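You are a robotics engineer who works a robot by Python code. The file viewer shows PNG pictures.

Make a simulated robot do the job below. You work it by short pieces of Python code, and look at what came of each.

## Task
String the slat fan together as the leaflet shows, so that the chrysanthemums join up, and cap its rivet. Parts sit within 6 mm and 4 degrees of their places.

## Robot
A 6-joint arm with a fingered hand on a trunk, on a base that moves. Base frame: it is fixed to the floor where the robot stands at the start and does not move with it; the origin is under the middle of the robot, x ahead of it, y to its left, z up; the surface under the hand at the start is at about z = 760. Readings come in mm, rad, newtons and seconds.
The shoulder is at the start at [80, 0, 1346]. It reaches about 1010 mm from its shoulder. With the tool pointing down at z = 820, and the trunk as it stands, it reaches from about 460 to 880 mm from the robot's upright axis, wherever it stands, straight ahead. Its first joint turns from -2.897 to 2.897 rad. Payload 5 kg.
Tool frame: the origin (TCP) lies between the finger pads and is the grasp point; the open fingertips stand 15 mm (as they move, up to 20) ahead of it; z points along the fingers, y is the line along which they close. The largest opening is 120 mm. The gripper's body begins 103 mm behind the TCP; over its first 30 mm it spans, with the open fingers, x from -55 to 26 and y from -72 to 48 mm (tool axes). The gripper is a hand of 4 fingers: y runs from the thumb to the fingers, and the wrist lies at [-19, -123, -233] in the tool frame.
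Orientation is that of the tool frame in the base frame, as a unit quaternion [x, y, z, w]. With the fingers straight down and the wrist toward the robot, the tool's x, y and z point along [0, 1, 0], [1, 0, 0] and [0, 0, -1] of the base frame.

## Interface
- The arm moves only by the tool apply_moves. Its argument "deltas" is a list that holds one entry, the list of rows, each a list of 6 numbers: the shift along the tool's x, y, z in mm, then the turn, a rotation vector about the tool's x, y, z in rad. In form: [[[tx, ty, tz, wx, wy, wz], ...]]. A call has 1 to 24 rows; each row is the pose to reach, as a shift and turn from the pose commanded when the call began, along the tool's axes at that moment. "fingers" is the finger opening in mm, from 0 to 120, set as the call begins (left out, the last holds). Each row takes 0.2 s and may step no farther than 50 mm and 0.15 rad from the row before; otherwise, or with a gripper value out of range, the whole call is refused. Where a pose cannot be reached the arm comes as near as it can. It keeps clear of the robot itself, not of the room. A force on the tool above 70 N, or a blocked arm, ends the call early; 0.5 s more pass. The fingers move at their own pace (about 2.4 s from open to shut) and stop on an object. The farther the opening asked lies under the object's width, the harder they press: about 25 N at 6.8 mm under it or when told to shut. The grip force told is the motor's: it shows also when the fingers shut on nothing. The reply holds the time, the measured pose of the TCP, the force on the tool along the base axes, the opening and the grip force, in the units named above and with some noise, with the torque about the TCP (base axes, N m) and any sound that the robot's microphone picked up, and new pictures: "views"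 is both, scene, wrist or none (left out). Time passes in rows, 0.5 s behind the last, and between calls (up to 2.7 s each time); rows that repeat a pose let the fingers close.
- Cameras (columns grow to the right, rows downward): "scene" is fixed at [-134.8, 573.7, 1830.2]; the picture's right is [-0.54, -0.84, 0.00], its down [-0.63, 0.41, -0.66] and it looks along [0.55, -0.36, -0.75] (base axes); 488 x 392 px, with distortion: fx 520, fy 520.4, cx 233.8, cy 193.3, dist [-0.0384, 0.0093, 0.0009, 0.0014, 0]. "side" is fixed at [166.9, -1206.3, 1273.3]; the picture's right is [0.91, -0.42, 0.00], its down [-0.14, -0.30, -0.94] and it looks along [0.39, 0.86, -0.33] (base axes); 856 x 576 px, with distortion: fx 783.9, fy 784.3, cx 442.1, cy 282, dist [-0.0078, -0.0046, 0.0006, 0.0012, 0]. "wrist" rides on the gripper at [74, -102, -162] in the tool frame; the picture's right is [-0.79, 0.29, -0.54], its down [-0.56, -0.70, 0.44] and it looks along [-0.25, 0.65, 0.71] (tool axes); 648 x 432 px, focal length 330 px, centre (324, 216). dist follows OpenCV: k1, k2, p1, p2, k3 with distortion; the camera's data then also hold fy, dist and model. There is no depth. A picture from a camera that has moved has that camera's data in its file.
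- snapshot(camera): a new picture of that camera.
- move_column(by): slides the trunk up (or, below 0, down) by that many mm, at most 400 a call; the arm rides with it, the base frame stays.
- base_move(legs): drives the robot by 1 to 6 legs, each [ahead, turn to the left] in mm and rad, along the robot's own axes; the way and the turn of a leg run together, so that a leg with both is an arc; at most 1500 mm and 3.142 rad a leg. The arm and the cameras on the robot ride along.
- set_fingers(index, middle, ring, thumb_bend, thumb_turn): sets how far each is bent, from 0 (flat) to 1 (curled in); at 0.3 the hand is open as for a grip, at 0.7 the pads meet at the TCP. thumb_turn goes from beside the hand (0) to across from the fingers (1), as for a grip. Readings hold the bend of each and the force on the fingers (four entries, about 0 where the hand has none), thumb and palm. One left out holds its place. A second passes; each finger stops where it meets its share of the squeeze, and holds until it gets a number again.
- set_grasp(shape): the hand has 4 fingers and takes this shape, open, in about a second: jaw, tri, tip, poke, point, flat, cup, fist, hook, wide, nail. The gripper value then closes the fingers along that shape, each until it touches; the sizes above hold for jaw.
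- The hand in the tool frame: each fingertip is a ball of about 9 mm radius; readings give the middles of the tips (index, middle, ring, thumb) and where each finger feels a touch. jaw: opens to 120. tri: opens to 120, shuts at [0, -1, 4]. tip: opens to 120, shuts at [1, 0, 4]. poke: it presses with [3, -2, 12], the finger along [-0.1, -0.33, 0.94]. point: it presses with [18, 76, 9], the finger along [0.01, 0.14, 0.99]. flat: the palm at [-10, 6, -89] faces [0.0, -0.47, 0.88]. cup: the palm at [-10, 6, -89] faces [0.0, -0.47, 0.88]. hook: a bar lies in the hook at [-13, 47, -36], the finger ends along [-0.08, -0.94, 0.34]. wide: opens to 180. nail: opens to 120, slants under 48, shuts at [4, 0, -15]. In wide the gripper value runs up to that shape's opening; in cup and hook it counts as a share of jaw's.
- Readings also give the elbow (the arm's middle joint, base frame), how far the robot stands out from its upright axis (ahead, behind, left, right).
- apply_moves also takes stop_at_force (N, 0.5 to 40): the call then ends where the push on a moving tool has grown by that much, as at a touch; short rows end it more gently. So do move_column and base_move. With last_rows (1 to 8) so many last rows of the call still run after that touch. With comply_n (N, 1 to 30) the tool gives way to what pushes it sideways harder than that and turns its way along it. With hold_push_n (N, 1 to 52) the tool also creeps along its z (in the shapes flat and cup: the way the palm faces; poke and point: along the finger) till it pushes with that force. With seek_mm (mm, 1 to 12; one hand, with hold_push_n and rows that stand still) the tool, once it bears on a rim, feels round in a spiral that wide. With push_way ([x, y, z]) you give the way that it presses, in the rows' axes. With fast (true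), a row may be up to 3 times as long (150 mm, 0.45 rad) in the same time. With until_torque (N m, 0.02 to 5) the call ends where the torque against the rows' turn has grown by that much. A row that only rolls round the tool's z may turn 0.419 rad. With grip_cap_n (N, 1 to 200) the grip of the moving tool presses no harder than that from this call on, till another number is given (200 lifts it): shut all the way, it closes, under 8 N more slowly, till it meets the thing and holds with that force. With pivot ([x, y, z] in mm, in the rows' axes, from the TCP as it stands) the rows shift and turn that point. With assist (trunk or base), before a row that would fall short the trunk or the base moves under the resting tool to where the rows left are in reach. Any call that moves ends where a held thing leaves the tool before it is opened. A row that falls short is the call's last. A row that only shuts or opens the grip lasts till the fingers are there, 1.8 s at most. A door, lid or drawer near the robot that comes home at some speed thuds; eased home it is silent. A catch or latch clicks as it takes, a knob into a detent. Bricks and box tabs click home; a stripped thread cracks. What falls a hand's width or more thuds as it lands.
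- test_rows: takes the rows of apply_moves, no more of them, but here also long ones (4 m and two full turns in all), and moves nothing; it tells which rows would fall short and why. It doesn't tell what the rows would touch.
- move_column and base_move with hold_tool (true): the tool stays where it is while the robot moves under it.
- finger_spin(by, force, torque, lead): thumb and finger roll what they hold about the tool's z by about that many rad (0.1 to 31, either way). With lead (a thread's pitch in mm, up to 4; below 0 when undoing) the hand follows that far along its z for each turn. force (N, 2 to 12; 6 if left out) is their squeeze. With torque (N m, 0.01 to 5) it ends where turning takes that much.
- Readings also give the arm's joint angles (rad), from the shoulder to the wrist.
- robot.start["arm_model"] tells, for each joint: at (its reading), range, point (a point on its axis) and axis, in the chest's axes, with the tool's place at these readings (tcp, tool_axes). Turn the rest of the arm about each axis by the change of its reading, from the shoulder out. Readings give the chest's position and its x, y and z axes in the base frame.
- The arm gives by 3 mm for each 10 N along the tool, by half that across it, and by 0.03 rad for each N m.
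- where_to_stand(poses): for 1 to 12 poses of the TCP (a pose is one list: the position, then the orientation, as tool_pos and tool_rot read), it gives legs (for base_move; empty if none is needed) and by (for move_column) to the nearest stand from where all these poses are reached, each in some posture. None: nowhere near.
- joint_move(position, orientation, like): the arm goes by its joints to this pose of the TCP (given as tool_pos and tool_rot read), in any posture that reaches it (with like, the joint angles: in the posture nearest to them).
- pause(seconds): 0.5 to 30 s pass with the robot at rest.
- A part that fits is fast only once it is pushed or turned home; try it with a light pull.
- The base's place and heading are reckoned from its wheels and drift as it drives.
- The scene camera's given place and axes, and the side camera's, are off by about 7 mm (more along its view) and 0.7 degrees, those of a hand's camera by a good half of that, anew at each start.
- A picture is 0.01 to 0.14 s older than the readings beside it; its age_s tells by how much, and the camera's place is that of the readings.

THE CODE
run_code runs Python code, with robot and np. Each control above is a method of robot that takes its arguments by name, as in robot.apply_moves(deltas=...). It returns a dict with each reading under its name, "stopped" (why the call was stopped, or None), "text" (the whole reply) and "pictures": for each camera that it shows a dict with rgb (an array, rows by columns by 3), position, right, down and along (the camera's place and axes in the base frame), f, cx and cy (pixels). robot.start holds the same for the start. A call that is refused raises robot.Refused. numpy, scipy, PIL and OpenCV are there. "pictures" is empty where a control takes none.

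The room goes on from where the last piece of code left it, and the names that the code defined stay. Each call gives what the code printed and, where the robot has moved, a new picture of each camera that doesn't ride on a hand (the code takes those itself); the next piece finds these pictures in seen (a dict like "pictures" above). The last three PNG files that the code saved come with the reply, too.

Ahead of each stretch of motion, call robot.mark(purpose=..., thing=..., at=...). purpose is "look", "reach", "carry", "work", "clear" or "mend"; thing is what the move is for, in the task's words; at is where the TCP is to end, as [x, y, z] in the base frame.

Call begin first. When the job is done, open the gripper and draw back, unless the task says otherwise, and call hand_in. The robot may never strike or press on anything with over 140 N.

Request:
begin()

```text
The code runs in /workdir/runs/start0.
time: 0.0
tool_pos: [712.2, 63.8, 991.5]
tool_rot: [0.707, 0.707, 0.0, 0.001]
wrist_force: [-0.2, -0.7, -0.1]
wrist_torque: [0.03, -0.03, 0.01]
gripper_width: 119.7
gripper_force: 0.0
shape: jaw
bend: [0.3, 0.3, 0.3, 0.3, 0.97]
finger forces: [0.0, 0.0, 0.0, 0.0, 0.0, 0.1]
fingertips: [[8.4, 68.5, 4.2], [-13.6, 69.2, 5.0], [-36.5, 69.0, 0.2], [-0.4, -69.9, 1.6]]
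joint angles: [-0.087, 0.534, 0.0, 1.812, -0.052, -1.7, 0.063]
elbow: [319.9, 23.7, 1014.1]
trunk travel left (down, up): [-625.0, 215.0]
robot x, y, heading: [-0.1, -0.3, 0.001]
stands out: [804.0, 296.0, 338.0, 338.0]
chest position: [0.7, -0.1, 1346.0]
chest axes: [[1.0, 0.0, -0.0001], [0.0, 1.0, 0.0], [0.0001, 0.0, 1.0]]
at 0 s; pictures: scene, side
```

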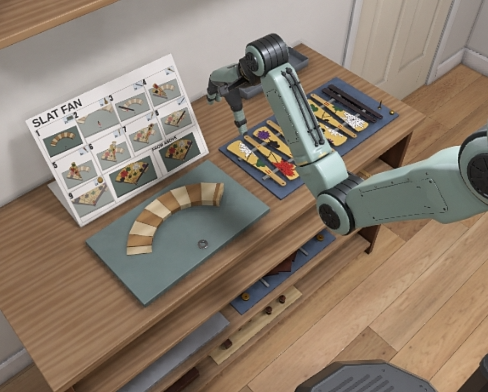

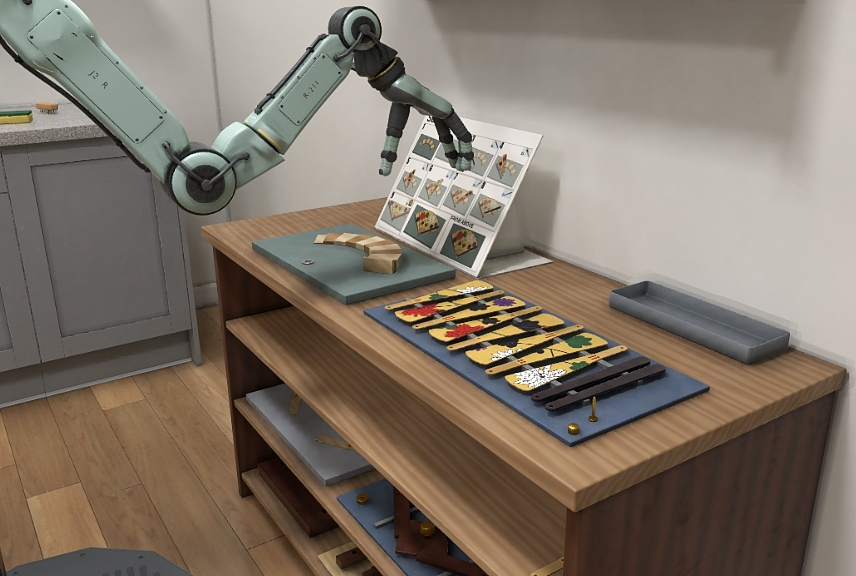

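```python
from PIL import Image
import cv2, json
print({k:(v if k not in('pictures',) else None) for k,v in robot.start.items()})
P={}
for c in ['scene','side','wrist']:
    r=robot.snapshot(camera=c)
    P[c]=r['pictures'][c]
    print({k:v for k,v in P[c].items() if k!='rgb'})
def save(im,name,box=None,s=1):
    if box is not None: im=im[box[1]:box[3],box[0]:box[2]]
    if s!=1: im=cv2.resize(im,None,fx=s,fy=s,interpolation=cv2.INTER_CUBIC)
    Image.fromarray(im).save(name)
save(P['wrist']['rgb'],'w.png',s=2)
save(P['scene']['rgb'],'s.png',(10,40,260,320),5)
save(P['side']['rgb'],'d.png',(350,260,730,460),4)
```

```text
{'stopped': None, 'text': 'time: 0.0\ntool_pos: [712.2, 63.8, 991.5]\ntool_rot: [0.707, 0.707, 0.0, 0.001]\nwrist_force: [-0.2, -0.7, -0.1]\nwrist_torque: [0.03, -0.03, 0.01]\ngripper_width: 119.7\ngripper_force: 0.0\nshape: jaw\nbend: [0.3, 0.3, 0.3, 0.3, 0.97]\nfinger forces: [0.0, 0.0, 0.0, 0.0, 0.0, 0.1]\nfingertips: [[8.4, 68.5, 4.2], [-13.6, 69.2, 5.0], [-36.5, 69.0, 0.2], [-0.4, -69.9, 1.6]]\njoint angles: [-0.087, 0.534, 0.0, 1.812, -0.052, -1.7, 0.063]\nelbow: [319.9, 23.7, 1014.1]\ntrunk travel left (down, up): [-625.0, 215.0]\nrobot x, y, heading: [-0.1, -0.3, 0.001]\nstands out: [804.0, 296.0, 338.0, 338.0]\nchest position: [0.7, -0.1, 1346.0]\nchest axes: [[1.0, 0.0, -0.0001], [0.0, 1.0, 0.0], [0.0001, 0.0, 1.0]]', 'time': 0.0, 'tool_pos': [712.2, 63.8, 991.5], 'tool_rot': [0.707, 0.707, 0.0, 0.001], 'wrist_force': [-0.2, -0.7, -0.1], 'wrist_torque': [0.03, -0.03, 0.01], 'gripper_width': 119.7, 'gripper_force': 0.0, 'shape': 'jaw', 'bend': [0.3, 0.3, 0.3, 0.3, 0.97], 'finger forces': [0.0, 0.0, 0.0, 0.0, 0.0, 0.1], 'fingertips': [[8.4, 68.5, 4.2], [-13.6, 69.2, 5.0], [-36.5, 69.0, 0.2], [-0.4, -69.9, 1.6]], 'joint angles': [-0.087, 0.534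, 0.0, 1.812, -0.052, -1.7, 0.063], 'elbow': [319.9, 23.7, 1014.1], 'trunk travel left (down, up)': [-625.0, 215.0], 'robot x, y, heading': [-0.1, -0.3, 0.001], 'stands out': [804.0, 296.0, 338.0, 338.0], 'chest position': [0.7, -0.1, 1346.0], 'chest axes': [[1.0, 0.0, -0.0001], [0.0, 1.0, 0.0], [0.0001, 0.0, 1.0]], 'pictures': None, 'arm_model': {'at': [-0.08657, 0.53425, 0.0, 1.81078, -0.05236, -1.70082, 0.06248], 'range': [[-2.86234, 2.86234], [-1.15192, 2.16421], [0.0, 0.0], [0.03491, 2.56563], [-2.86234, 2.86234], [-2.00713, 2.00713], [-3.00197, 3.00197]], 'point': [[79.9, 0.0, 105.1], [79.9, 0.0, 0.1], [141.8, 5.4, -105.0], [319.6, 20.8, -330.6], [424.0, 29.9, -282.2], [588.6, 44.2, -120.6], [630.8, 44.2, -176.5]], 'axis': [[0.0001, 0.0, -1.0], [0.0865, -0.9963, 0.0], [0.0, 0.0, 0.0], [0.0865, -0.9963, 0.0], [0.7123, 0.0618, 0.6992], [0.0499, -0.9981, 0.0374], [0.6019, 0.0001, -0.7986]], 'slides': [False, False, False, False, False, False, False], 'tcp': [711.6, 63.6, -353.6], 'tool_axes': [[-0.0001, 1.0, 0.0001], [1.0, 0.0001, 0.0001], [0.0001, 0.0001, -1.0]]}}
{'position': array([-134.8,  573.7, 1830.2]), 'right': array([-0.5411, -0.841 ,  0.    ]), 'down': array([-0.6331,  0.4073, -0.6583]), 'along': array([ 0.5536, -0.3562, -0.7528]), 'f': 520.0, 'cx': 233.8, 'cy': 193.3, 'fy': 520.4, 'dist': array([-0.0384,  0.0093,  0.0009,  0.0014,  0.    ]), 'model': 'radial', 'age_s': 0.092}
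{'position': array([  166.9, -1206.3,  1273.3]), 'right': array([ 0.9084, -0.418 ,  0.    ]), 'down': array([-0.1387, -0.3014, -0.9433]), 'along': array([ 0.3943,  0.857 , -0.3318]), 'f': 783.9, 'cx': 442.1, 'cy': 282.0, 'fy': 784.3, 'dist': array([-0.0078, -0.0046,  0.0006,  0.0012,  0.    ]), 'model': 'radial', 'age_s': 0.107}
{'position': array([ 610.6,  138.6, 1153.9]), 'right': array([ 0.2882, -0.7895,  0.5418]), 'down': array([-0.7007, -0.5595, -0.4426]), 'along': array([ 0.6526, -0.2522, -0.7145]), 'f': 329.7, 'cx': 324.0, 'cy': 216.0, 'age_s': 0.126}
at 0 s; pictures: w.png, s.png, d.png
```

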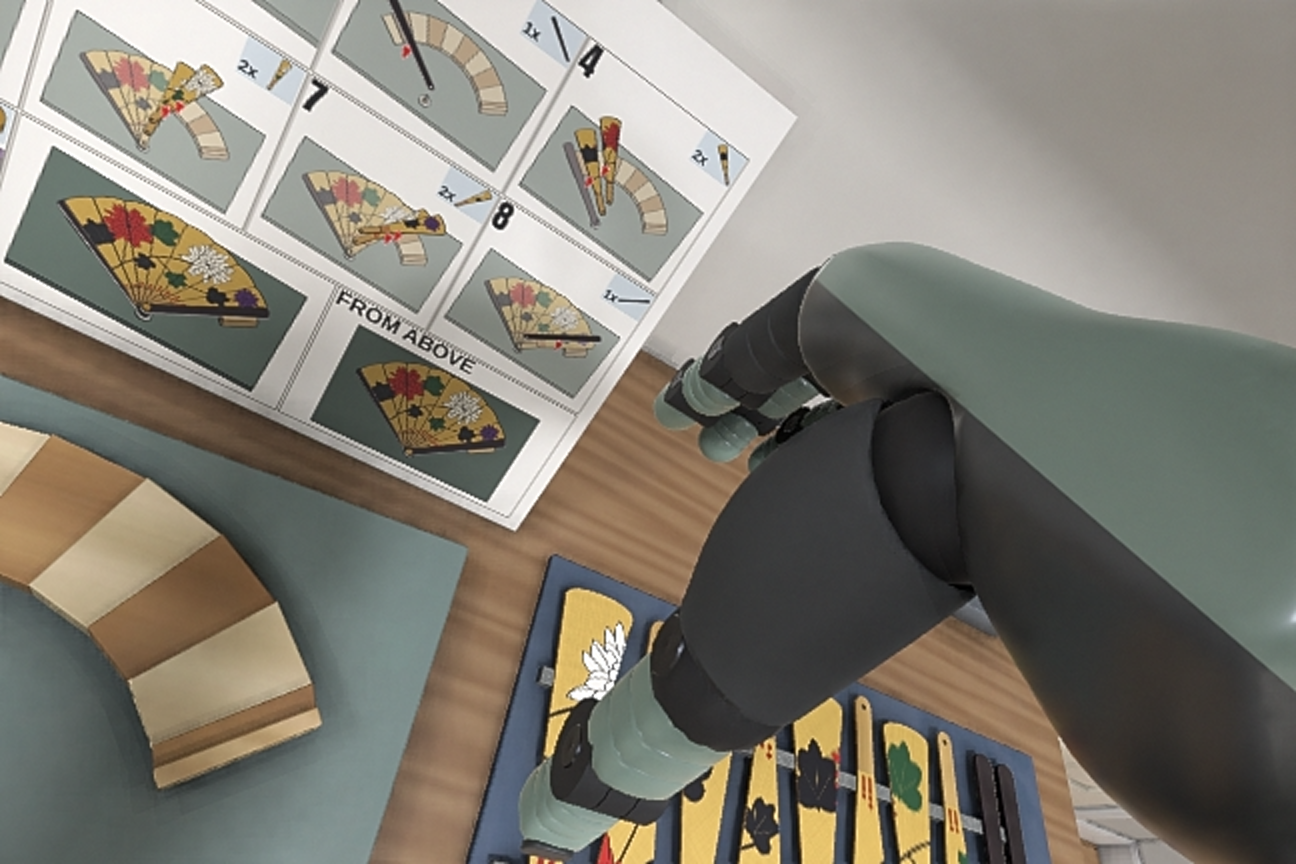

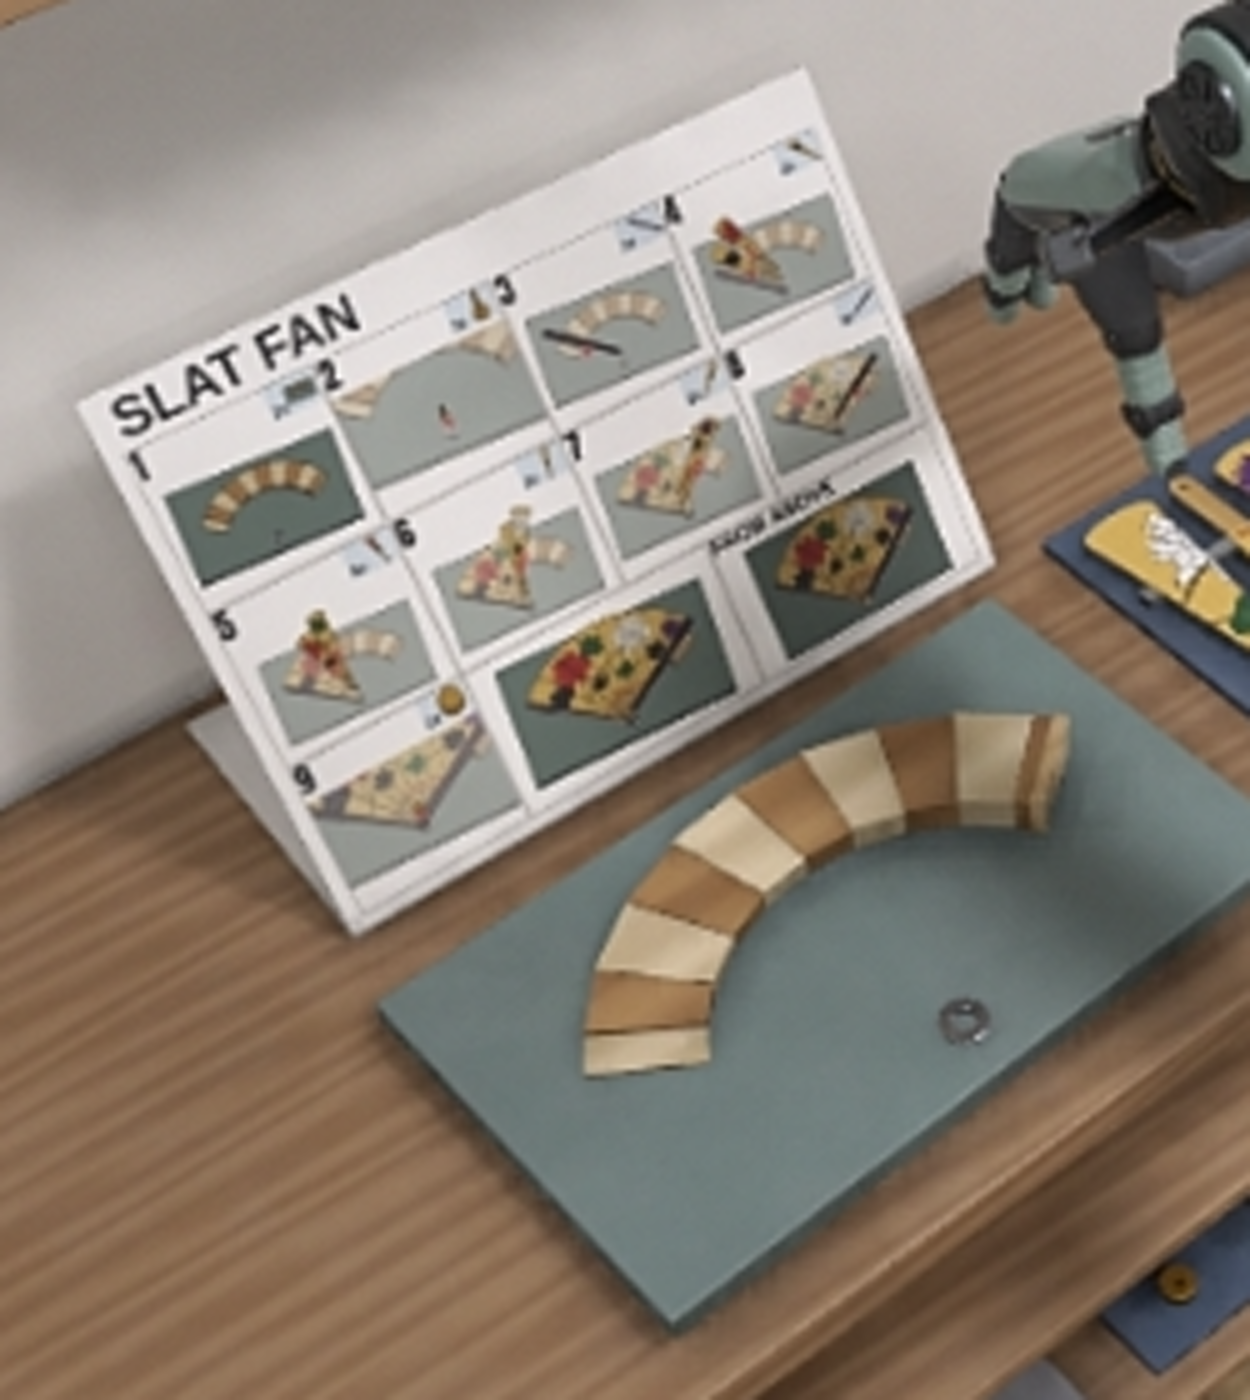

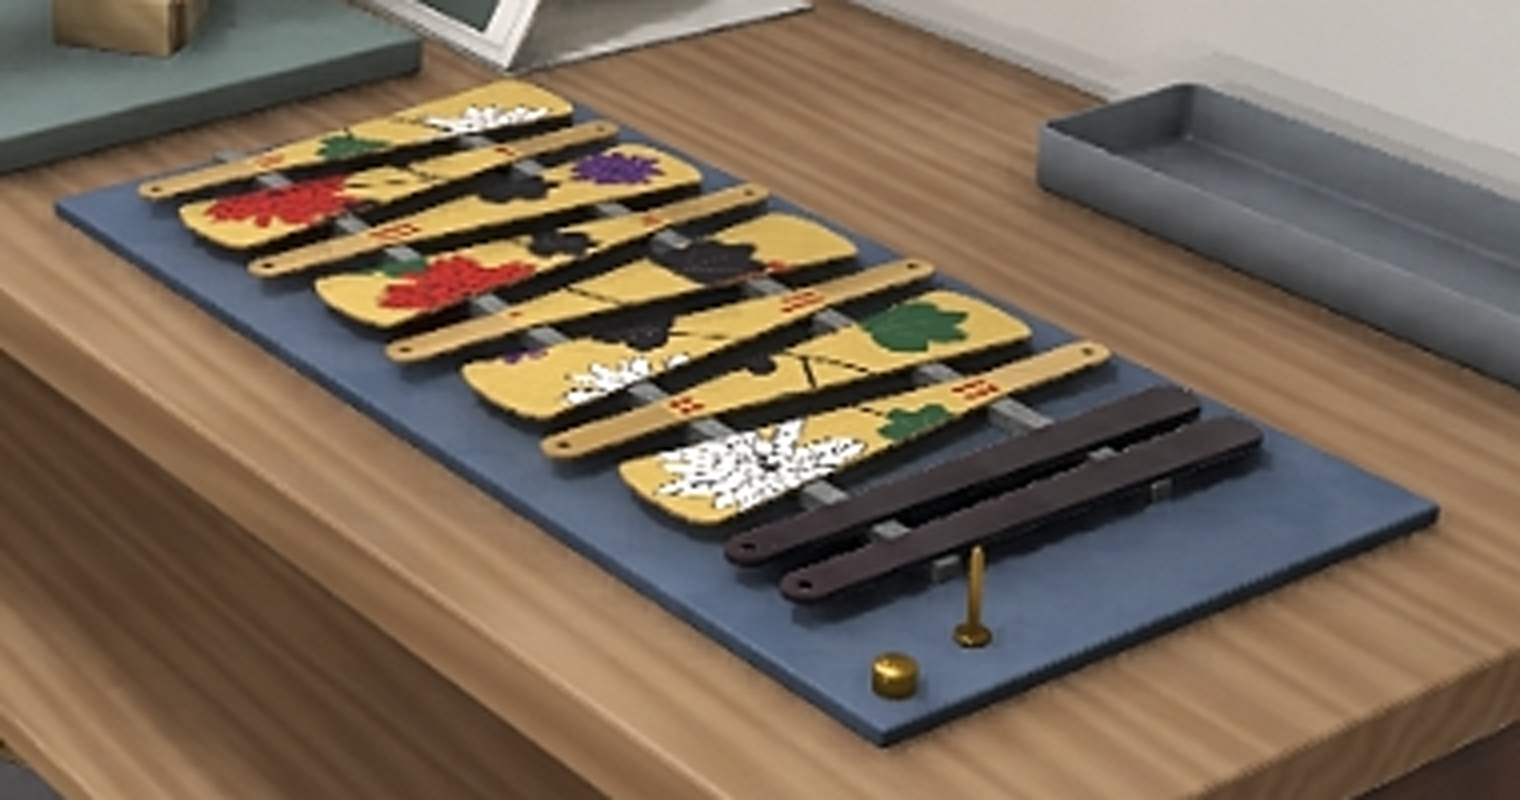

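```python
from scipy.spatial.transform import Rotation as Rot
def snap(c,n=1):
    ims=[]
    for i in range(n):
        r=robot.snapshot(camera=c); p=r['pictures'][c]; ims.append(p['rgb'].astype(float))
    p=dict(p); p['rgb']=np.clip(np.mean(ims,0)+.5,0,255).astype(np.uint8)
    p['tool_pos']=r.get('tool_pos'); p['tool_rot']=r.get('tool_rot')
    return p
def camR(p):
    R=np.array([p['right'],p['down'],p['along']],float)
    U,S,Vt=np.linalg.svd(R); return U@Vt
def proj(p,X):
    X=np.asarray(X,float); sh=X.shape[:-1]; X=X.reshape(-1,3)
    c=(X-p['position'])@camR(p).T
    x=c[:,0]/c[:,2]; y=c[:,1]/c[:,2]
    if 'dist' in p:
        k1,k2,p1,p2,k3=p['dist']; r2=x*x+y*y; f=1+k1*r2+k2*r2*r2+k3*r2**3
        x,y=x*f+2*p1*x*y+p2*(r2+2*x*x), y*f+p1*(r2+2*y*y)+2*p2*x*y
    return np.stack([p['f']*x+p['cx'],p.get('fy',p['f'])*y+p['cy']],-1).reshape(sh+(2,))
def ray(p,uv):
    K=np.array([[p['f'],0,p['cx']],[0,p.get('fy',p['f']),p['cy']],[0,0,1]])
    n=cv2.undistortPoints(np.array([[uv]],float),K,np.array(p.get('dist',np.zeros(5)),float))[0,0]
    d=camR(p).T@np.array([n[0],n[1],1]); return d/np.linalg.norm(d)
def onz(p,uv,z):
    d=ray(p,uv); return p['position']+d*(z-p['position'][2])/d[2]
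def tri(obs):
    A=np.zeros((3,3));b=np.zeros(3)
    for p,uv in obs:
        d=ray(p,uv);M=np.eye(3)-np.outer(d,d);A+=M;b+=M@p['position']
    X=np.linalg.solve(A,b)
    return X,[np.round(proj(p,X)-uv,1) for p,uv in obs]
def ortho(p,z,x0,x1,y0,y1,s,grid=50):
    # picture: up = +x, right = -y
    ys=np.arange(y1,y0,-1/s); xs=np.arange(x1,x0,-1/s)
    Y,X=np.meshgrid(ys,xs)
    uv=proj(p,np.stack([X,Y,np.full_like(X,z)],-1)).astype(np.float32)
    im=cv2.remap(p['rgb'],uv[...,0],uv[...,1],cv2.INTER_CUBIC)
    if grid:
        for x in range(int(np.ceil(x0/grid))*grid,int(x1),grid):
            v=int(round((x1-x)*s)); cv2.line(im,(0,v),(12,v),(0,255,255),1); cv2.putText(im,str(x),(14,v+4),0,.4,(0,255,255),1)
            for y in range(int(np.ceil(y0/grid))*grid,int(y1),grid):
                cv2.drawMarker(im,(int(round((y1-y)*s)),v),(0,255,255),cv2.MARKER_CROSS,5,1)
        for y in range(int(np.ceil(y0/grid))*grid,int(y1),grid):
            u=int(round((y1-y)*s)); cv2.line(im,(u,0),(u,12),(0,255,255),1); cv2.putText(im,str(y),(u-14,24),0,.4,(0,255,255),1)
    return im
S0=snap('scene',8); D0=snap('side',8); W0=snap('wrist',8)
save(D0['rgb'],'d1.png',(360,100,560,290),6)
save(D0['rgb'],'d2.png',(240,210,470,310),6)
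save(S0['rgb'],'s1.png',(210,60,410,210),7)
```

```text
at 0 s; pictures: d1.png, d2.png, s1.png
```

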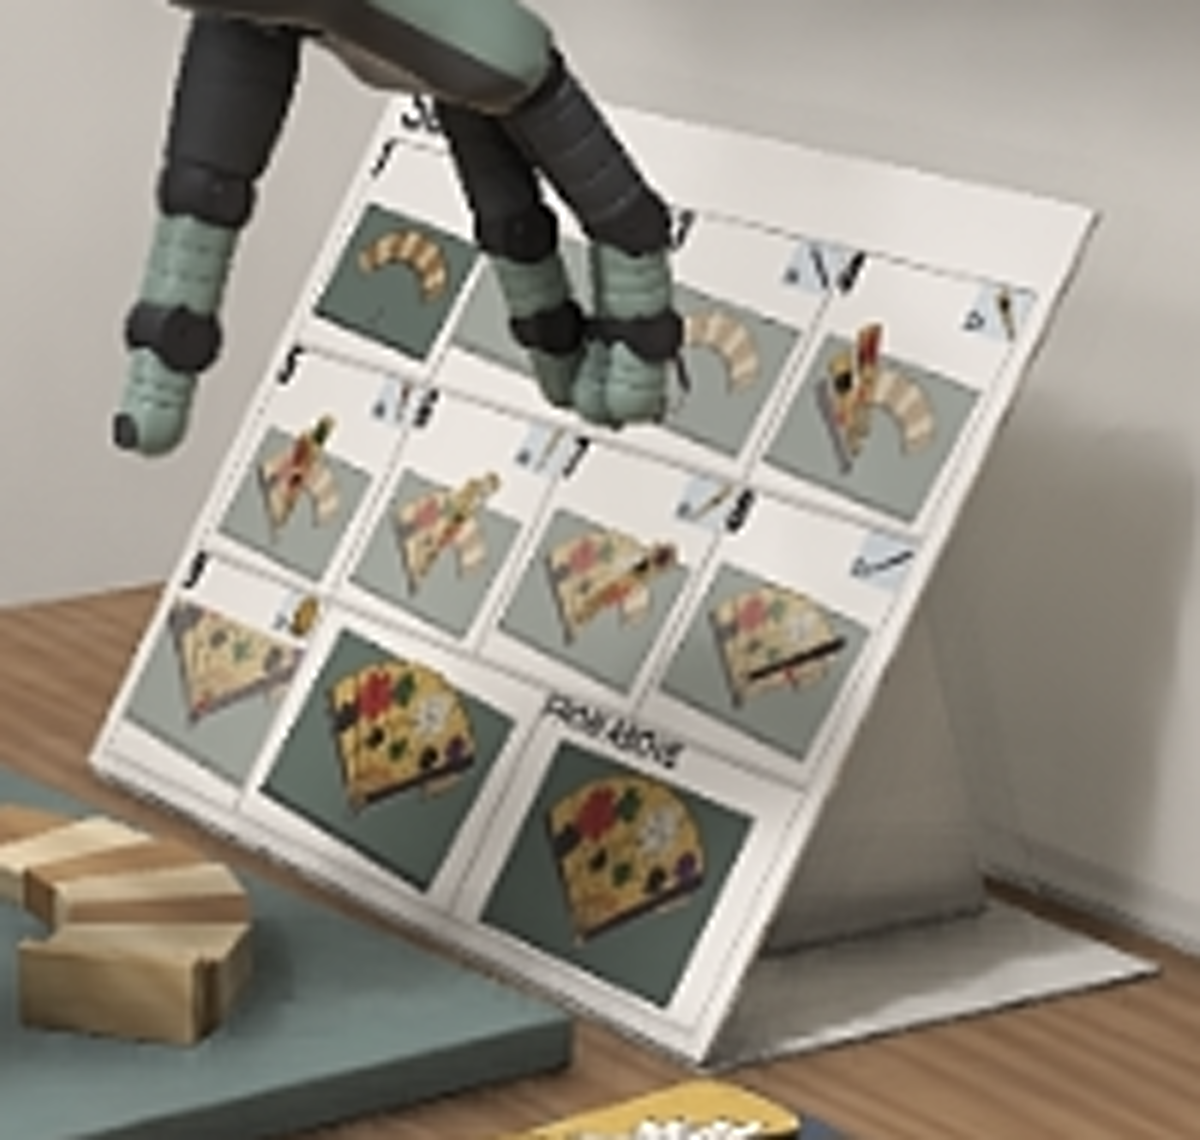

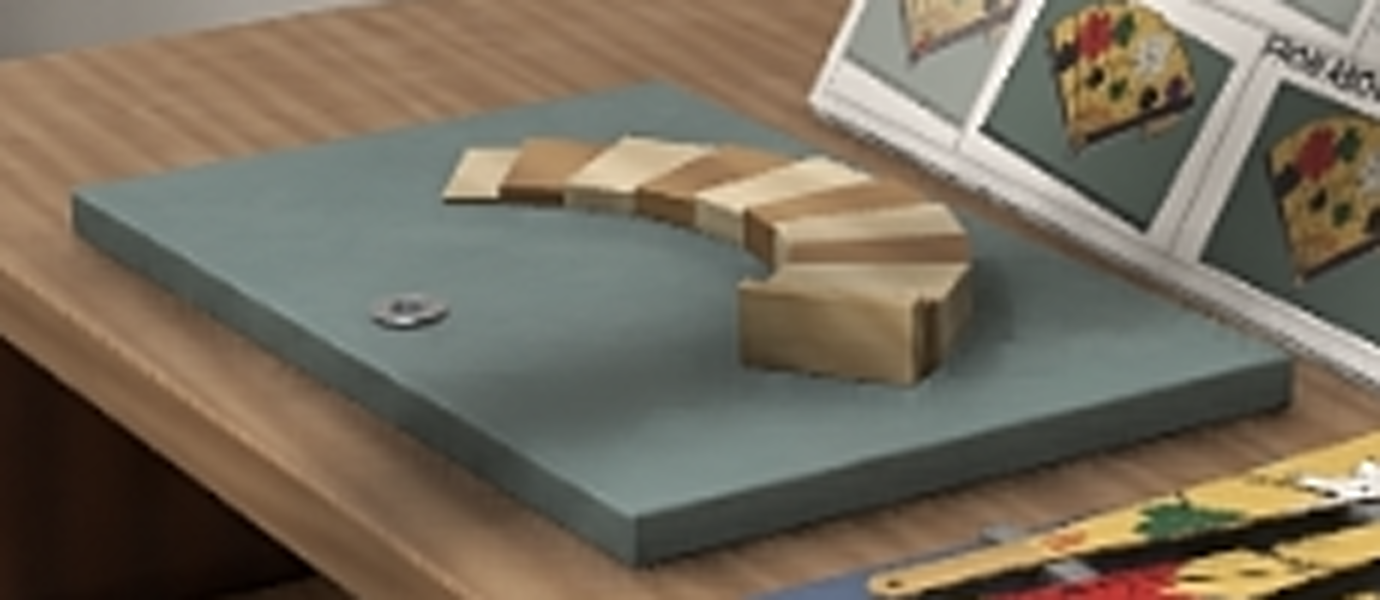

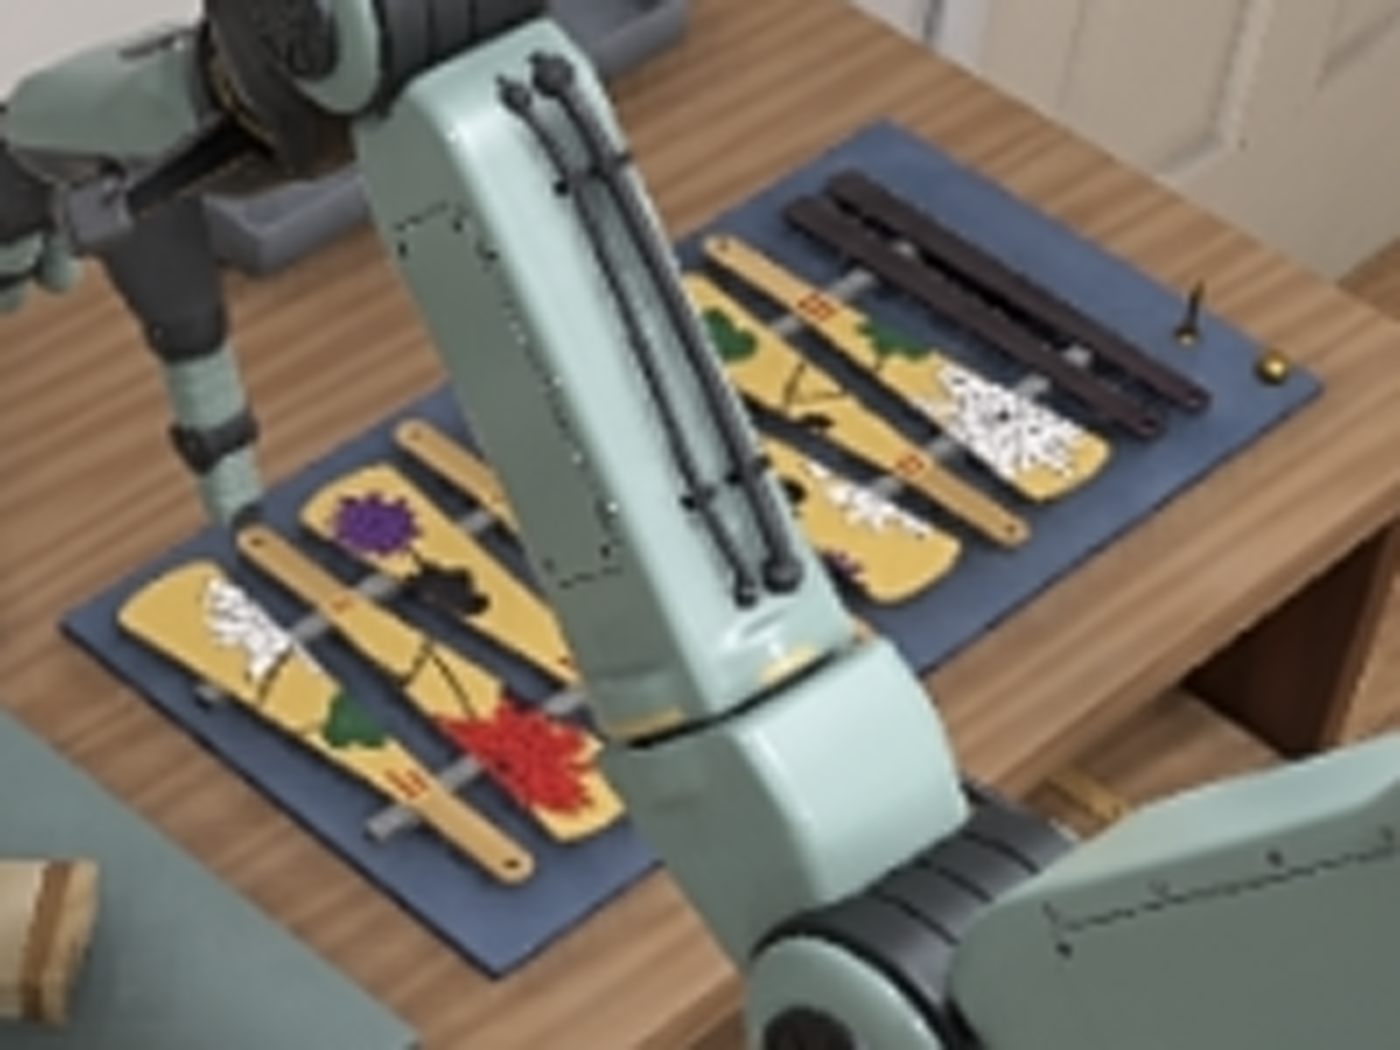

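```python
def px(U,box,s): return np.array([box[0]+(U[0]+.5)/s-.5, box[1]+(U[1]+.5)/s-.5])
s1=lambda *U:px(U,(210,60),7); dd=lambda *U:px(U,(350,260),4); s0=lambda *U:px(U,(10,40),5); d2=lambda *U:px(U,(240,210),6); d1=lambda *U:px(U,(360,100),6); w0=lambda *U:px(U,(0,0),2)
pts={
'matNL':[(S0,s1(495,972)),(D0,dd(56,203))],
'matNR':[(S0,s1(1323,382)),(D0,dd(883,735))],
'matFR':[(S0,s1(885,119)),(D0,dd(1438,508))],
'matFL':[(S0,s1(60,625)),(W0,w0(553,555))],
'cap':[(S0,s1(1273,362)),(D0,dd(895,662))],
'rtip':[(S0,s1(1201,283)),(D0,dd(977,546))],
'rbase':[(S0,s1(1186,335)),(D0,dd(972,635))],
'A':[(S0,s1(511,863)),(D0,dd(155,189))],
'B':[(S0,s1(259,541)),(D0,dd(597,128))],
'D':[(S0,s1(413,433)),(D0,dd(749,191))],
'G':[(S0,s1(1010,528)),(D0,dd(562,444))],
'H':[(S0,s1(722,245)),(D0,dd(1089,351)),(W0,w0(944,741))],
'g1':[(S0,s1(1146,421)),(D0,dd(748,548))],
'g2':[(S0,s1(1194,394)),(D0,dd(804,584))],
'F':[(D0,dd(912,266)),(W0,w0(863,705))],
'ring':[(S0,s0(964,1020)),(D0,d2(409,308))],
'bNL':[(S0,s0(675,1322)),(D0,d2(72,192))],
'bFL':[(S0,s0(378,1003)),(D0,d2(655,80))],
'bFR':[(S0,s0(988,598)),(D0,d2(1292,360)),(W0,w0(467,548))],
'lBL':[(S0,s0(355,935)),(D0,d1(90,768))],
'lBR':[(S0,s0(995,562)),(D0,d1(703,1066)),(W0,w0(515,530))],
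'lTR':[(S0,s0(803,68)),(D0,d1(1098,212)),(W0,w0(796,117))],
}
for k,o in pts.items():
    X,e=tri(o); print(k,X.round(1),e)
save(ortho(D0,775,520,900,-500,60,2.5),'o1.png')
save(ortho(S0,775,520,900,-500,60,2.5),'o2.png')
save(ortho(S0,785,520,900,0,520,2.5),'o3.png')
```

```text
matNL [561.3 -18.8 781. ] [array([-0.8, -1.9]), array([-2.5,  2. ])]
matNR [ 640.  -532.1  782.4] [array([-0.6, -1.5]), array([-3.1,  3. ])]
matFR [ 890.2 -490.9  785. ] [array([-0.3, -1.3]), array([-2.2,  2.4])]
matFL [809.9  29.5 781.8] [array([-2.8, -0.3]), array([2.6, 5.8])]
cap [ 655.4 -513.1  792.6] [array([-0.6, -1.8]), array([-3.6,  3.5])]
rtip [ 693.4 -499.2  816.9] [array([-0.5, -1.8]), array([-3.3,  3.3])]
rbase [ 694.  -499.5  786.3] [array([-0.5, -1.6]), array([-3.,  3.])]
A [594.8 -50.2 792.9] [array([-0.8, -1.8]), array([-2.4,  2.1])]
B [796.8 -68.5 795.3] [array([-0.5, -1.6]), array([-1.9,  2. ])]
D [ 817.8 -162.4  795.3] [array([-0.4, -1.6]), array([-2. ,  2.2])]
G [ 634.4 -340.1  793.9] [array([-0.6, -1.7]), array([-2.8,  2.6])]
H [ 854.9 -347.7  787.8] [array([-4.1,  0.1]), array([-1.1,  4.3]), array([7.5, 5.2])]
g1 [ 652.6 -434.4  795.2] [array([-0.5, -1.4]), array([-2.6,  2.5])]
g2 [ 654.6 -464.2  795.9] [array([-0.5, -1.6]), array([-2.9,  2.8])]
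F [ 847.1 -240.9  787.3] [array([-1.8,  1.5]), array([ 1.7, -1.7])]
ring [535.3 236.4 798.5] [array([-0.9, -2.1]), array([-2.2,  1.7])]
bNL [464.7 428.9 795.3] [array([-1.1, -2.3]), array([-2.2,  1.5])]
bFL [698.9 474.1 799. ] [array([-0.7, -1.9]), array([-1.6,  1.5])]
bFR [781.9  81.5 793.9] [array([-2.6, -1. ]), array([-2.2,  1.4]), array([4.2, 3.5])]
lBL [758.7 466.  782.8] [array([-0.7, -1.9]), array([-1.6,  1.5])]
lBR [816.4  57.7 780.5] [array([-2.7, -0.8]), array([-2.5,  1.5]), array([4.9, 3.1])]
lTR [ 963.    77.5 1034.7] [array([-2.5,  0.3]), array([-2.5,  4.2]), array([11.2, -1.8])]
at 0 s; pictures: o1.png, o2.png, o3.png
```

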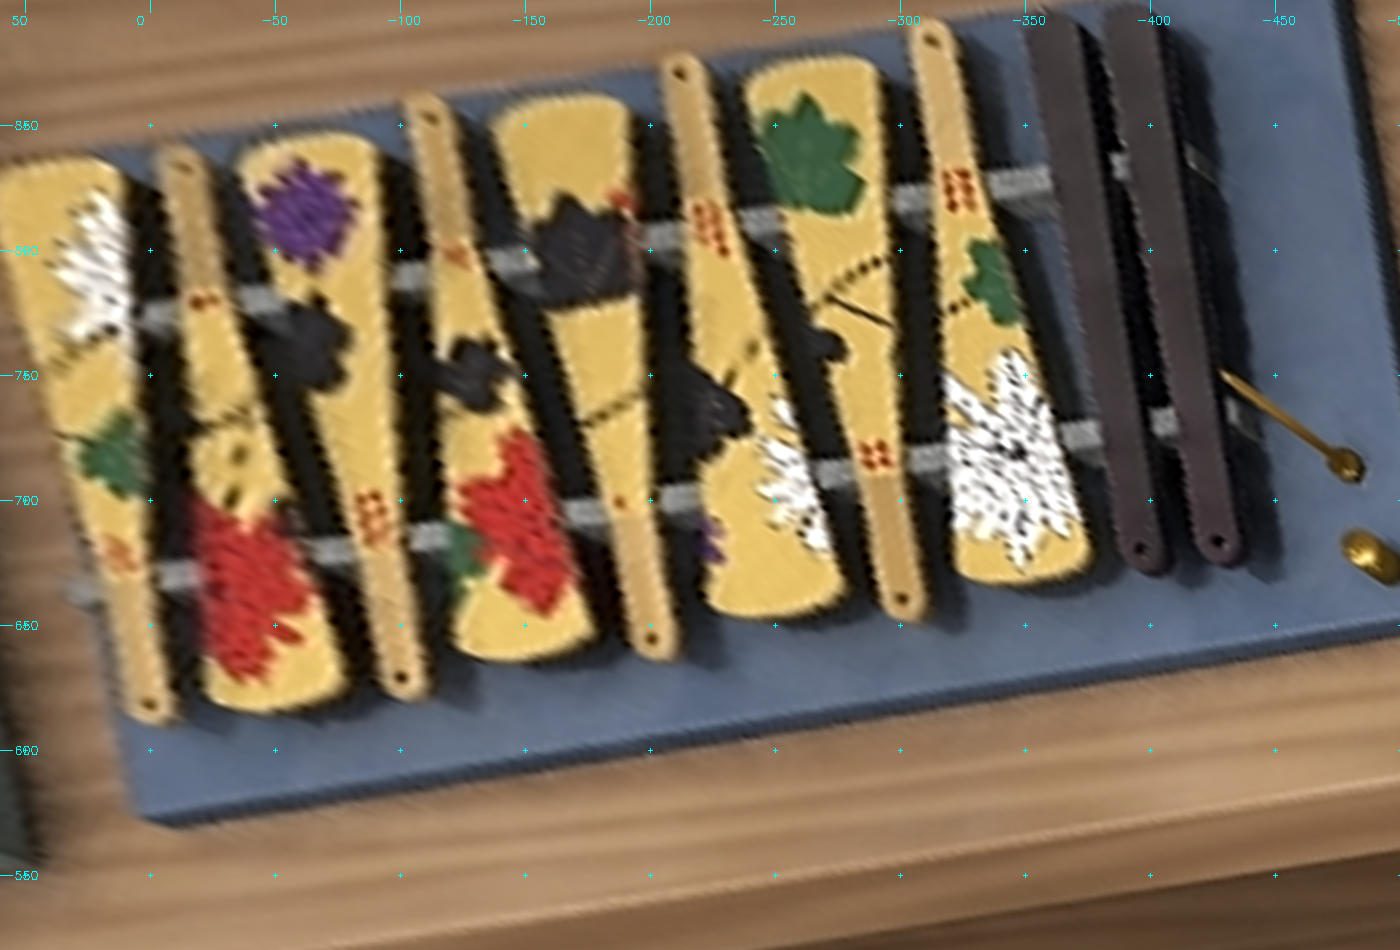

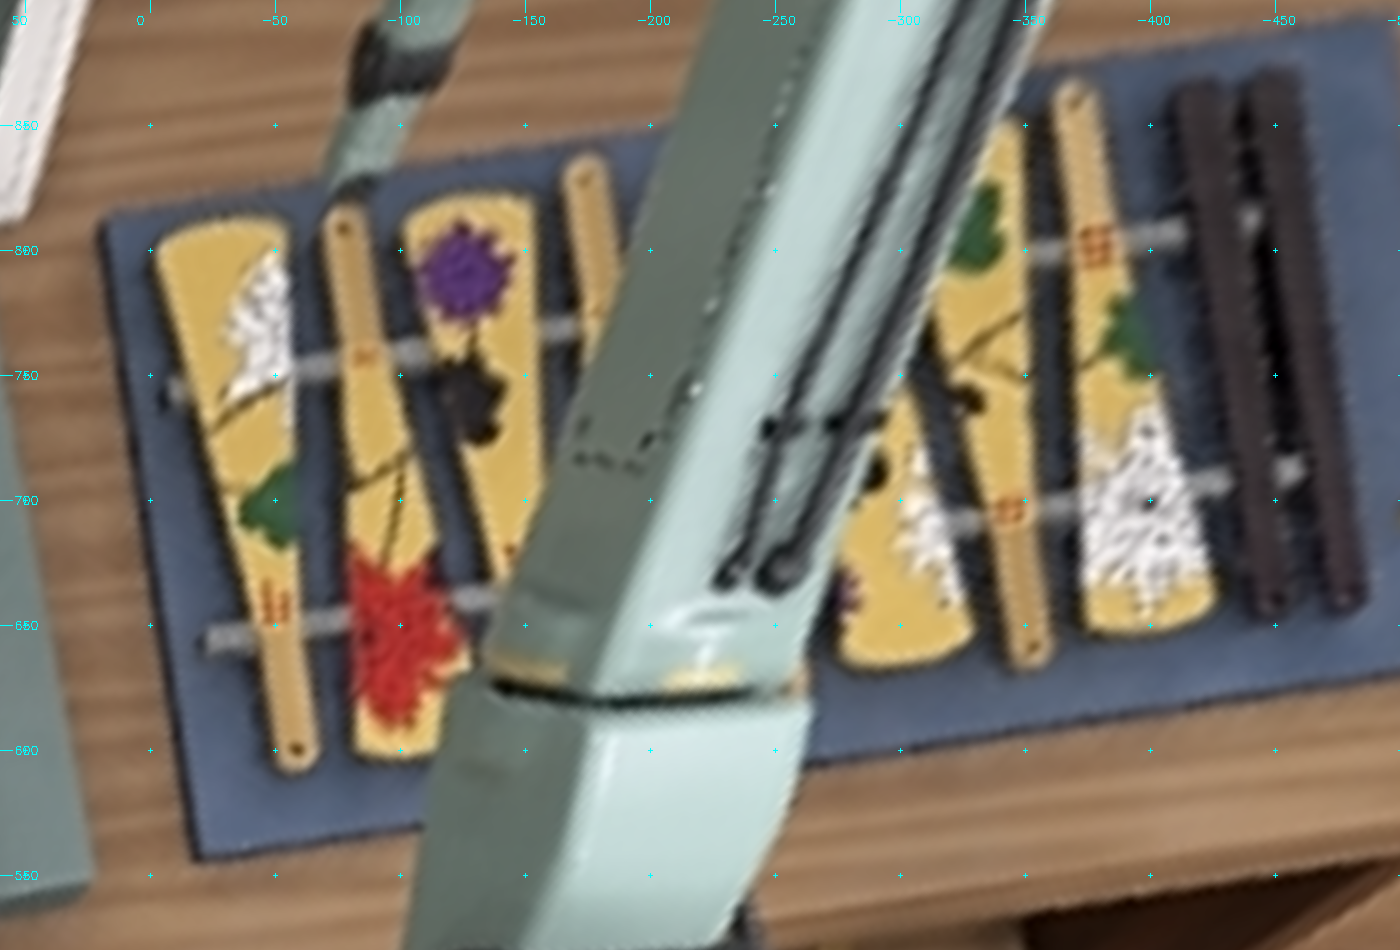

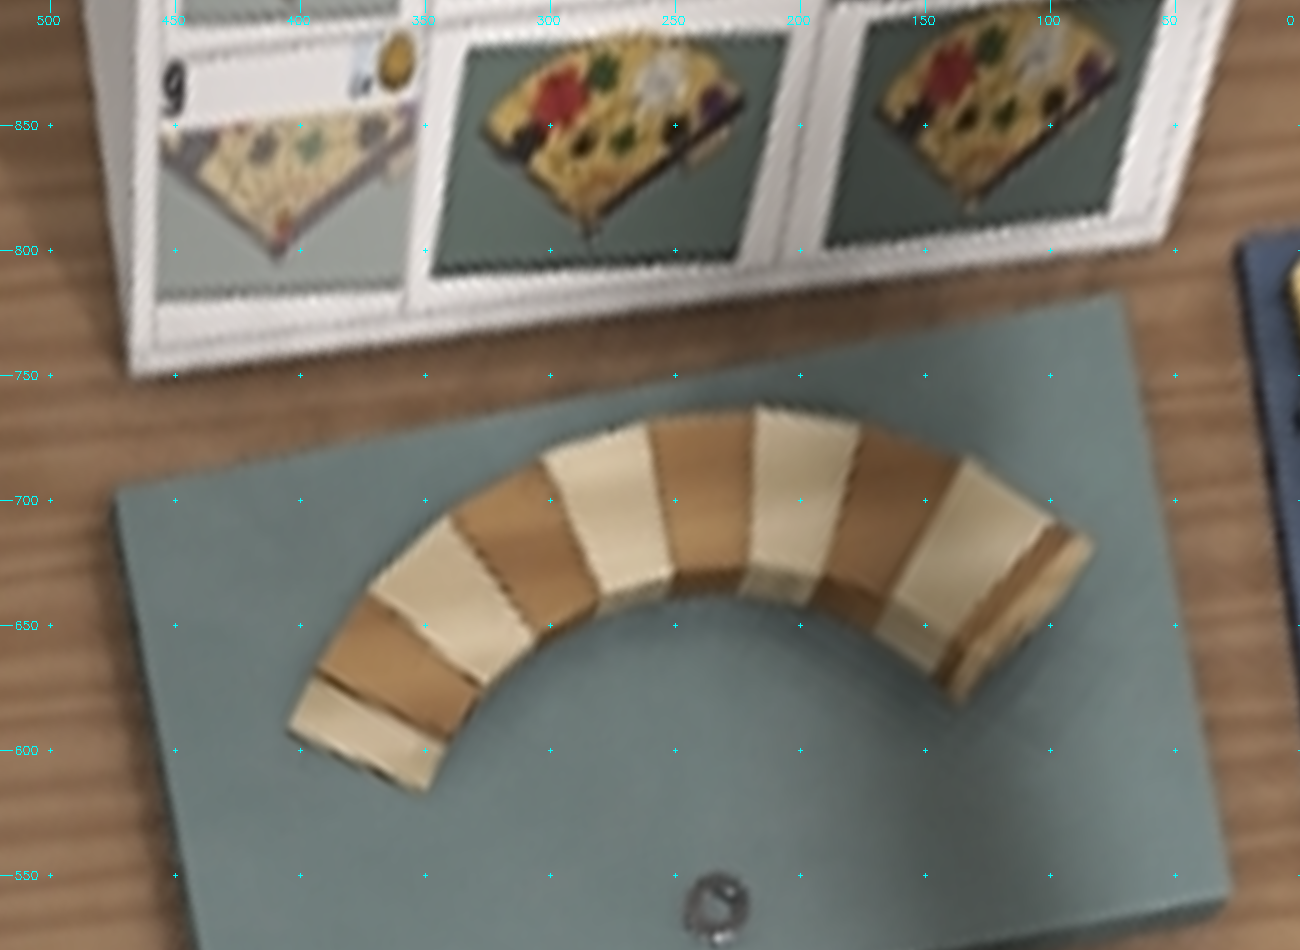

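```python
from scipy.optimize import least_squares
AM=robot.start['arm_model']
at=np.array(AM['at']); rng=np.array(AM['range']); JP=np.array(AM['point']); JA=np.array(AM['axis'])
idx=[0,1,3,4,5,6]
T0=np.array(AM['tcp']); R0=np.array(AM['tool_axes']).T
def fk(q):
    R=np.eye(3); t=np.zeros(3); pts=[]
    for i,qi in zip(idx,q):
        pts.append(R@JP[i]+t)
        Ri=cv2.Rodrigues(JA[i]/np.linalg.norm(JA[i])*(qi-at[i]))[0]
        t=R@(JP[i]-Ri@JP[i])+t; R=R@Ri
    return R@T0+t,R@R0,pts
def Ryaw(yaw,pitch=0,roll=0):
    a=np.radians(yaw); x=np.array([np.cos(a),np.sin(a),0]); z=np.array([0,0,-1.]); y=np.cross(z,x)
    return np.array([x,y,z]).T@Rot.from_euler('yx',[pitch,roll],degrees=True).as_matrix()
def ik(p,R,chest=(0,0,1346,0),q0=None):
    Rc=Rot.from_euler('z',chest[3]).as_matrix(); pc=Rc.T@(np.array(p)-np.array(chest[:3])); Rt=Rc.T@R
    def f(q):
        t,Rq,_=fk(q); return np.r_[t-pc,200*cv2.Rodrigues(Rq@Rt.T)[0].ravel()]
    q0=at[idx] if q0 is None else q0
    s=least_squares(f,np.clip(q0,rng[idx,0]+1e-3,rng[idx,1]-1e-3),bounds=(rng[idx,0],rng[idx,1]),max_nfev=60)
    return s.x,np.linalg.norm(s.fun)
print(fk(at[idx])[0],Ryaw(90).round(2))
piv=np.array([535,236,800.])
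def dirv(a): return np.array([np.cos(np.radians(a)),np.sin(np.radians(a)),0])
poses={'riv':([694,-499,800],60),'cap':([655,-513,785],60),'g2':([755,-447,790],189),'g1':([752,-418,790],189),'E1':([720,-225,790],189),'A5':([700,-33,790],189),'B2':([695,-85,790],9),'H6':([750,-365,790],9),
 'pg1':(piv+105*dirv(64),244),'p1':(piv+105*dirv(56),236),'p4':(piv+105*dirv(16),196),'pg2':(piv+105*dirv(-48),132)}
for ch in [(0,0,1346,0),(0,0,1450,0),(120,0,1346,0),(120,0,1450,0),(120,-60,1450,0),(120,-60,1520,0)]:
    print(ch)
    for k,(p,y) in poses.items():
        q,e=ik(p,Ryaw(y),ch); print('  ',k,q.round(2),round(e,1))
```

```text
[ 711.6   63.6 -353.6] [[ 0.  1.  0.]
 [ 1. -0.  0.]
 [ 0.  0. -1.]]
(0, 0, 1346, 0)
   riv [ 0.74  0.91  0.5   0.18 -0.78 -0.3 ] 0.0
   cap [ 0.8   0.81  0.65  0.22 -0.84 -0.37] 0.0
   g2 [ 0.66  1.11  0.21  0.42 -1.3  -2.48] 132.2
   g1 [ 0.64  1.1   0.21  0.43 -1.33 -2.45] 120.2
   E1 [ 0.47  1.07  0.21  0.51 -1.5  -2.28] 45.6
   A5 [ 0.23  0.96  0.36  0.59 -1.59 -2.02] 0.0
   B2 [-0.06  0.52  1.2  -0.64 -1.63  1.4 ] 0.0
   H6 [ 0.37  1.03  0.21 -0.67 -0.99  1.35] 0.1
   pg1 [-0.44  1.05  0.21  0.49 -1.67 -2.3 ] 1.9
   p1 [-0.41  1.02  0.26  0.53 -1.66 -2.2 ] 0.0
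   p4 [-0.24  0.68  0.95  0.65 -1.63 -1.57] 0.0
   pg2 [-0.14  0.2   1.72  0.35 -1.37 -0.57] 0.0
(0, 0, 1450, 0)
   riv [ 0.73  0.9   0.21  0.25 -0.4  -0.39] 34.8
   cap [ 0.79  0.87  0.21  0.34 -0.4  -0.52] 28.6
   g2 [ 0.65  0.99  0.21  0.43 -1.11 -2.53] 161.1
   g1 [ 0.63  0.98  0.21  0.44 -1.13 -2.51] 149.1
   E1 [ 0.46  0.94  0.21  0.51 -1.28 -2.35] 75.4
   A5 [ 0.22  0.9   0.21  0.6  -1.3  -2.16] 30.2
   B2 [-0.06  0.57  0.8  -0.66 -1.35  1.61] 0.0
   H6 [ 0.39  0.89  0.21 -0.75 -0.76  1.47] 38.6
   pg1 [-0.45  0.92  0.21  0.49 -1.44 -2.37] 31.9
   p1 [-0.41  0.92  0.21  0.53 -1.4  -2.29] 30.0
   p4 [-0.25  0.89  0.21  0.7  -1.21 -1.9 ] 1.4
   pg2 [-0.14  0.18  1.44  0.39 -1.09 -0.68] 0.0
(120, 0, 1346, 0)
   riv [ 0.88  0.56  1.16  0.23 -1.11 -0.39] 0.0
   cap [ 0.94  0.52  1.18  0.28 -1.11 -0.47] 0.0
   g2 [ 0.76  1.09  0.21  0.38 -1.51 -2.54] 78.9
   g1 [ 0.74  1.08  0.21  0.39 -1.54 -2.51] 66.4
   E1 [ 0.55  0.81  0.67  0.5  -1.89 -2.22] 0.0
   A5 [ 0.27  0.47  1.28  0.64 -1.97 -1.81] 0.0
   B2 [-0.07  0.21  1.67 -0.66 -1.77  1.32] 0.0
   H6 [ 0.45  0.49  1.24 -0.53 -1.36  0.98] 0.0
   pg1 [-0.53  0.52  1.2   0.6  -2.01 -1.95] 12.1
   p1 [-0.49  0.51  1.24  0.63 -2.01 -1.86] 0.0
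   p4 [-0.3   0.35  1.51  0.66 -1.78 -1.38] 0.0
   pg2 [-0.19 -0.08  2.05  0.32 -1.41 -0.51] 0.0
(120, 0, 1450, 0)
   riv [ 0.88  0.61  0.76  0.3  -0.78 -0.51] 0.0
   cap [ 0.94  0.58  0.77  0.36 -0.78 -0.6 ] 0.0
   g2 [ 0.75  0.97  0.21  0.38 -1.3  -2.6 ] 107.3
   g1 [ 0.73  0.96  0.21  0.39 -1.33 -2.57] 95.1
   E1 [ 0.55  0.89  0.21  0.47 -1.48 -2.41] 19.2
   A5 [ 0.27  0.5   0.92  0.58 -1.7  -2.01] 0.0
   B2 [-0.07  0.2   1.38 -0.64 -1.53  1.5 ] 0.0
   H6 [ 0.45  0.53  0.87 -0.6  -1.08  1.17] 0.0
   pg1 [-0.53  0.57  0.84  0.54 -1.77 -2.15] 0.0
   p1 [-0.49  0.54  0.88  0.57 -1.73 -2.05] 0.0
   p4 [-0.3   0.34  1.21  0.65 -1.54 -1.57] 0.0
   pg2 [-0.19 -0.12  1.78  0.36 -1.11 -0.62] 0.0
(120, -60, 1450, 0)
   riv [ 0.81  0.45  1.04  0.22 -0.87 -0.37] 0.0
   cap [ 0.88  0.41  1.06  0.28 -0.87 -0.47] 0.0
   g2 [ 0.7   0.95  0.21  0.4  -1.34 -2.54] 85.0
   g1 [ 0.67  0.94  0.21  0.41 -1.37 -2.52] 73.7
   E1 [ 0.47  0.88  0.21  0.51 -1.49 -2.34] 4.3
   A5 [ 0.17  0.45  1.    0.61 -1.67 -1.9 ] 0.0
   B2 [-0.2   0.22  1.35 -0.65 -1.6   1.61] 0.0
   H6 [ 0.35  0.45  1.01 -0.61 -1.18  1.22] 0.0
   pg1 [-0.62  0.73  0.54  0.56 -1.61 -2.15] 0.0
   p1 [-0.58  0.68  0.63  0.59 -1.59 -2.04] 0.0
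   p4 [-0.41  0.4   1.11  0.65 -1.45 -1.5 ] 0.0
   pg2 [-0.36 -0.08  1.74  0.26 -1.06 -0.43] 0.0
(120, -60, 1520, 0)
   riv [ 0.81  0.54  0.66  0.3  -0.6  -0.48] 0.0
   cap [ 0.88  0.5   0.68  0.38 -0.6  -0.6 ] 0.0
   g2 [ 0.69  0.87  0.21  0.41 -1.19 -2.58] 109.7
   g1 [ 0.67  0.86  0.21  0.42 -1.21 -2.56] 98.4
   E1 [ 0.46  0.79  0.21  0.52 -1.32 -2.4 ] 30.5
   A5 [ 0.17  0.57  0.58  0.62 -1.42 -2.08] 0.0
   B2 [-0.2   0.26  1.08 -0.65 -1.42  1.74] 0.0
   H6 [ 0.35  0.56  0.59 -0.71 -0.94  1.43] 0.0
   pg1 [-0.62  0.8   0.21  0.57 -1.31 -2.3 ] 19.9
   p1 [-0.58  0.79  0.21  0.61 -1.27 -2.23] 16.2
   p4 [-0.41  0.48  0.77  0.68 -1.24 -1.67] 0.0
   pg2 [-0.36 -0.06  1.51  0.3  -0.86 -0.5 ] 0.0
at 0 s; pictures: none, as the robot has not moved
```

```python
save(S0['rgb'],'s.png',None,3)
save(D0['rgb'],'d.png',None,2)
for uv in [(202,228),(576,492),(846,371)]: print(onz(D0,uv,778).round())
def Q(R): return Rot.from_matrix(R).as_quat().tolist()
pl=[list(map(float,p))+Q(Ryaw(y)) for k,(p,y) in poses.items()]
print(robot.where_to_stand(poses=pl)['text'])
```

```text
[399. 662. 778.]
[ 601. -609.  778.]
[1123. -521.  778.]
legs: None
by: None
at 0 s; pictures: scene, side, s.png, d.png
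```

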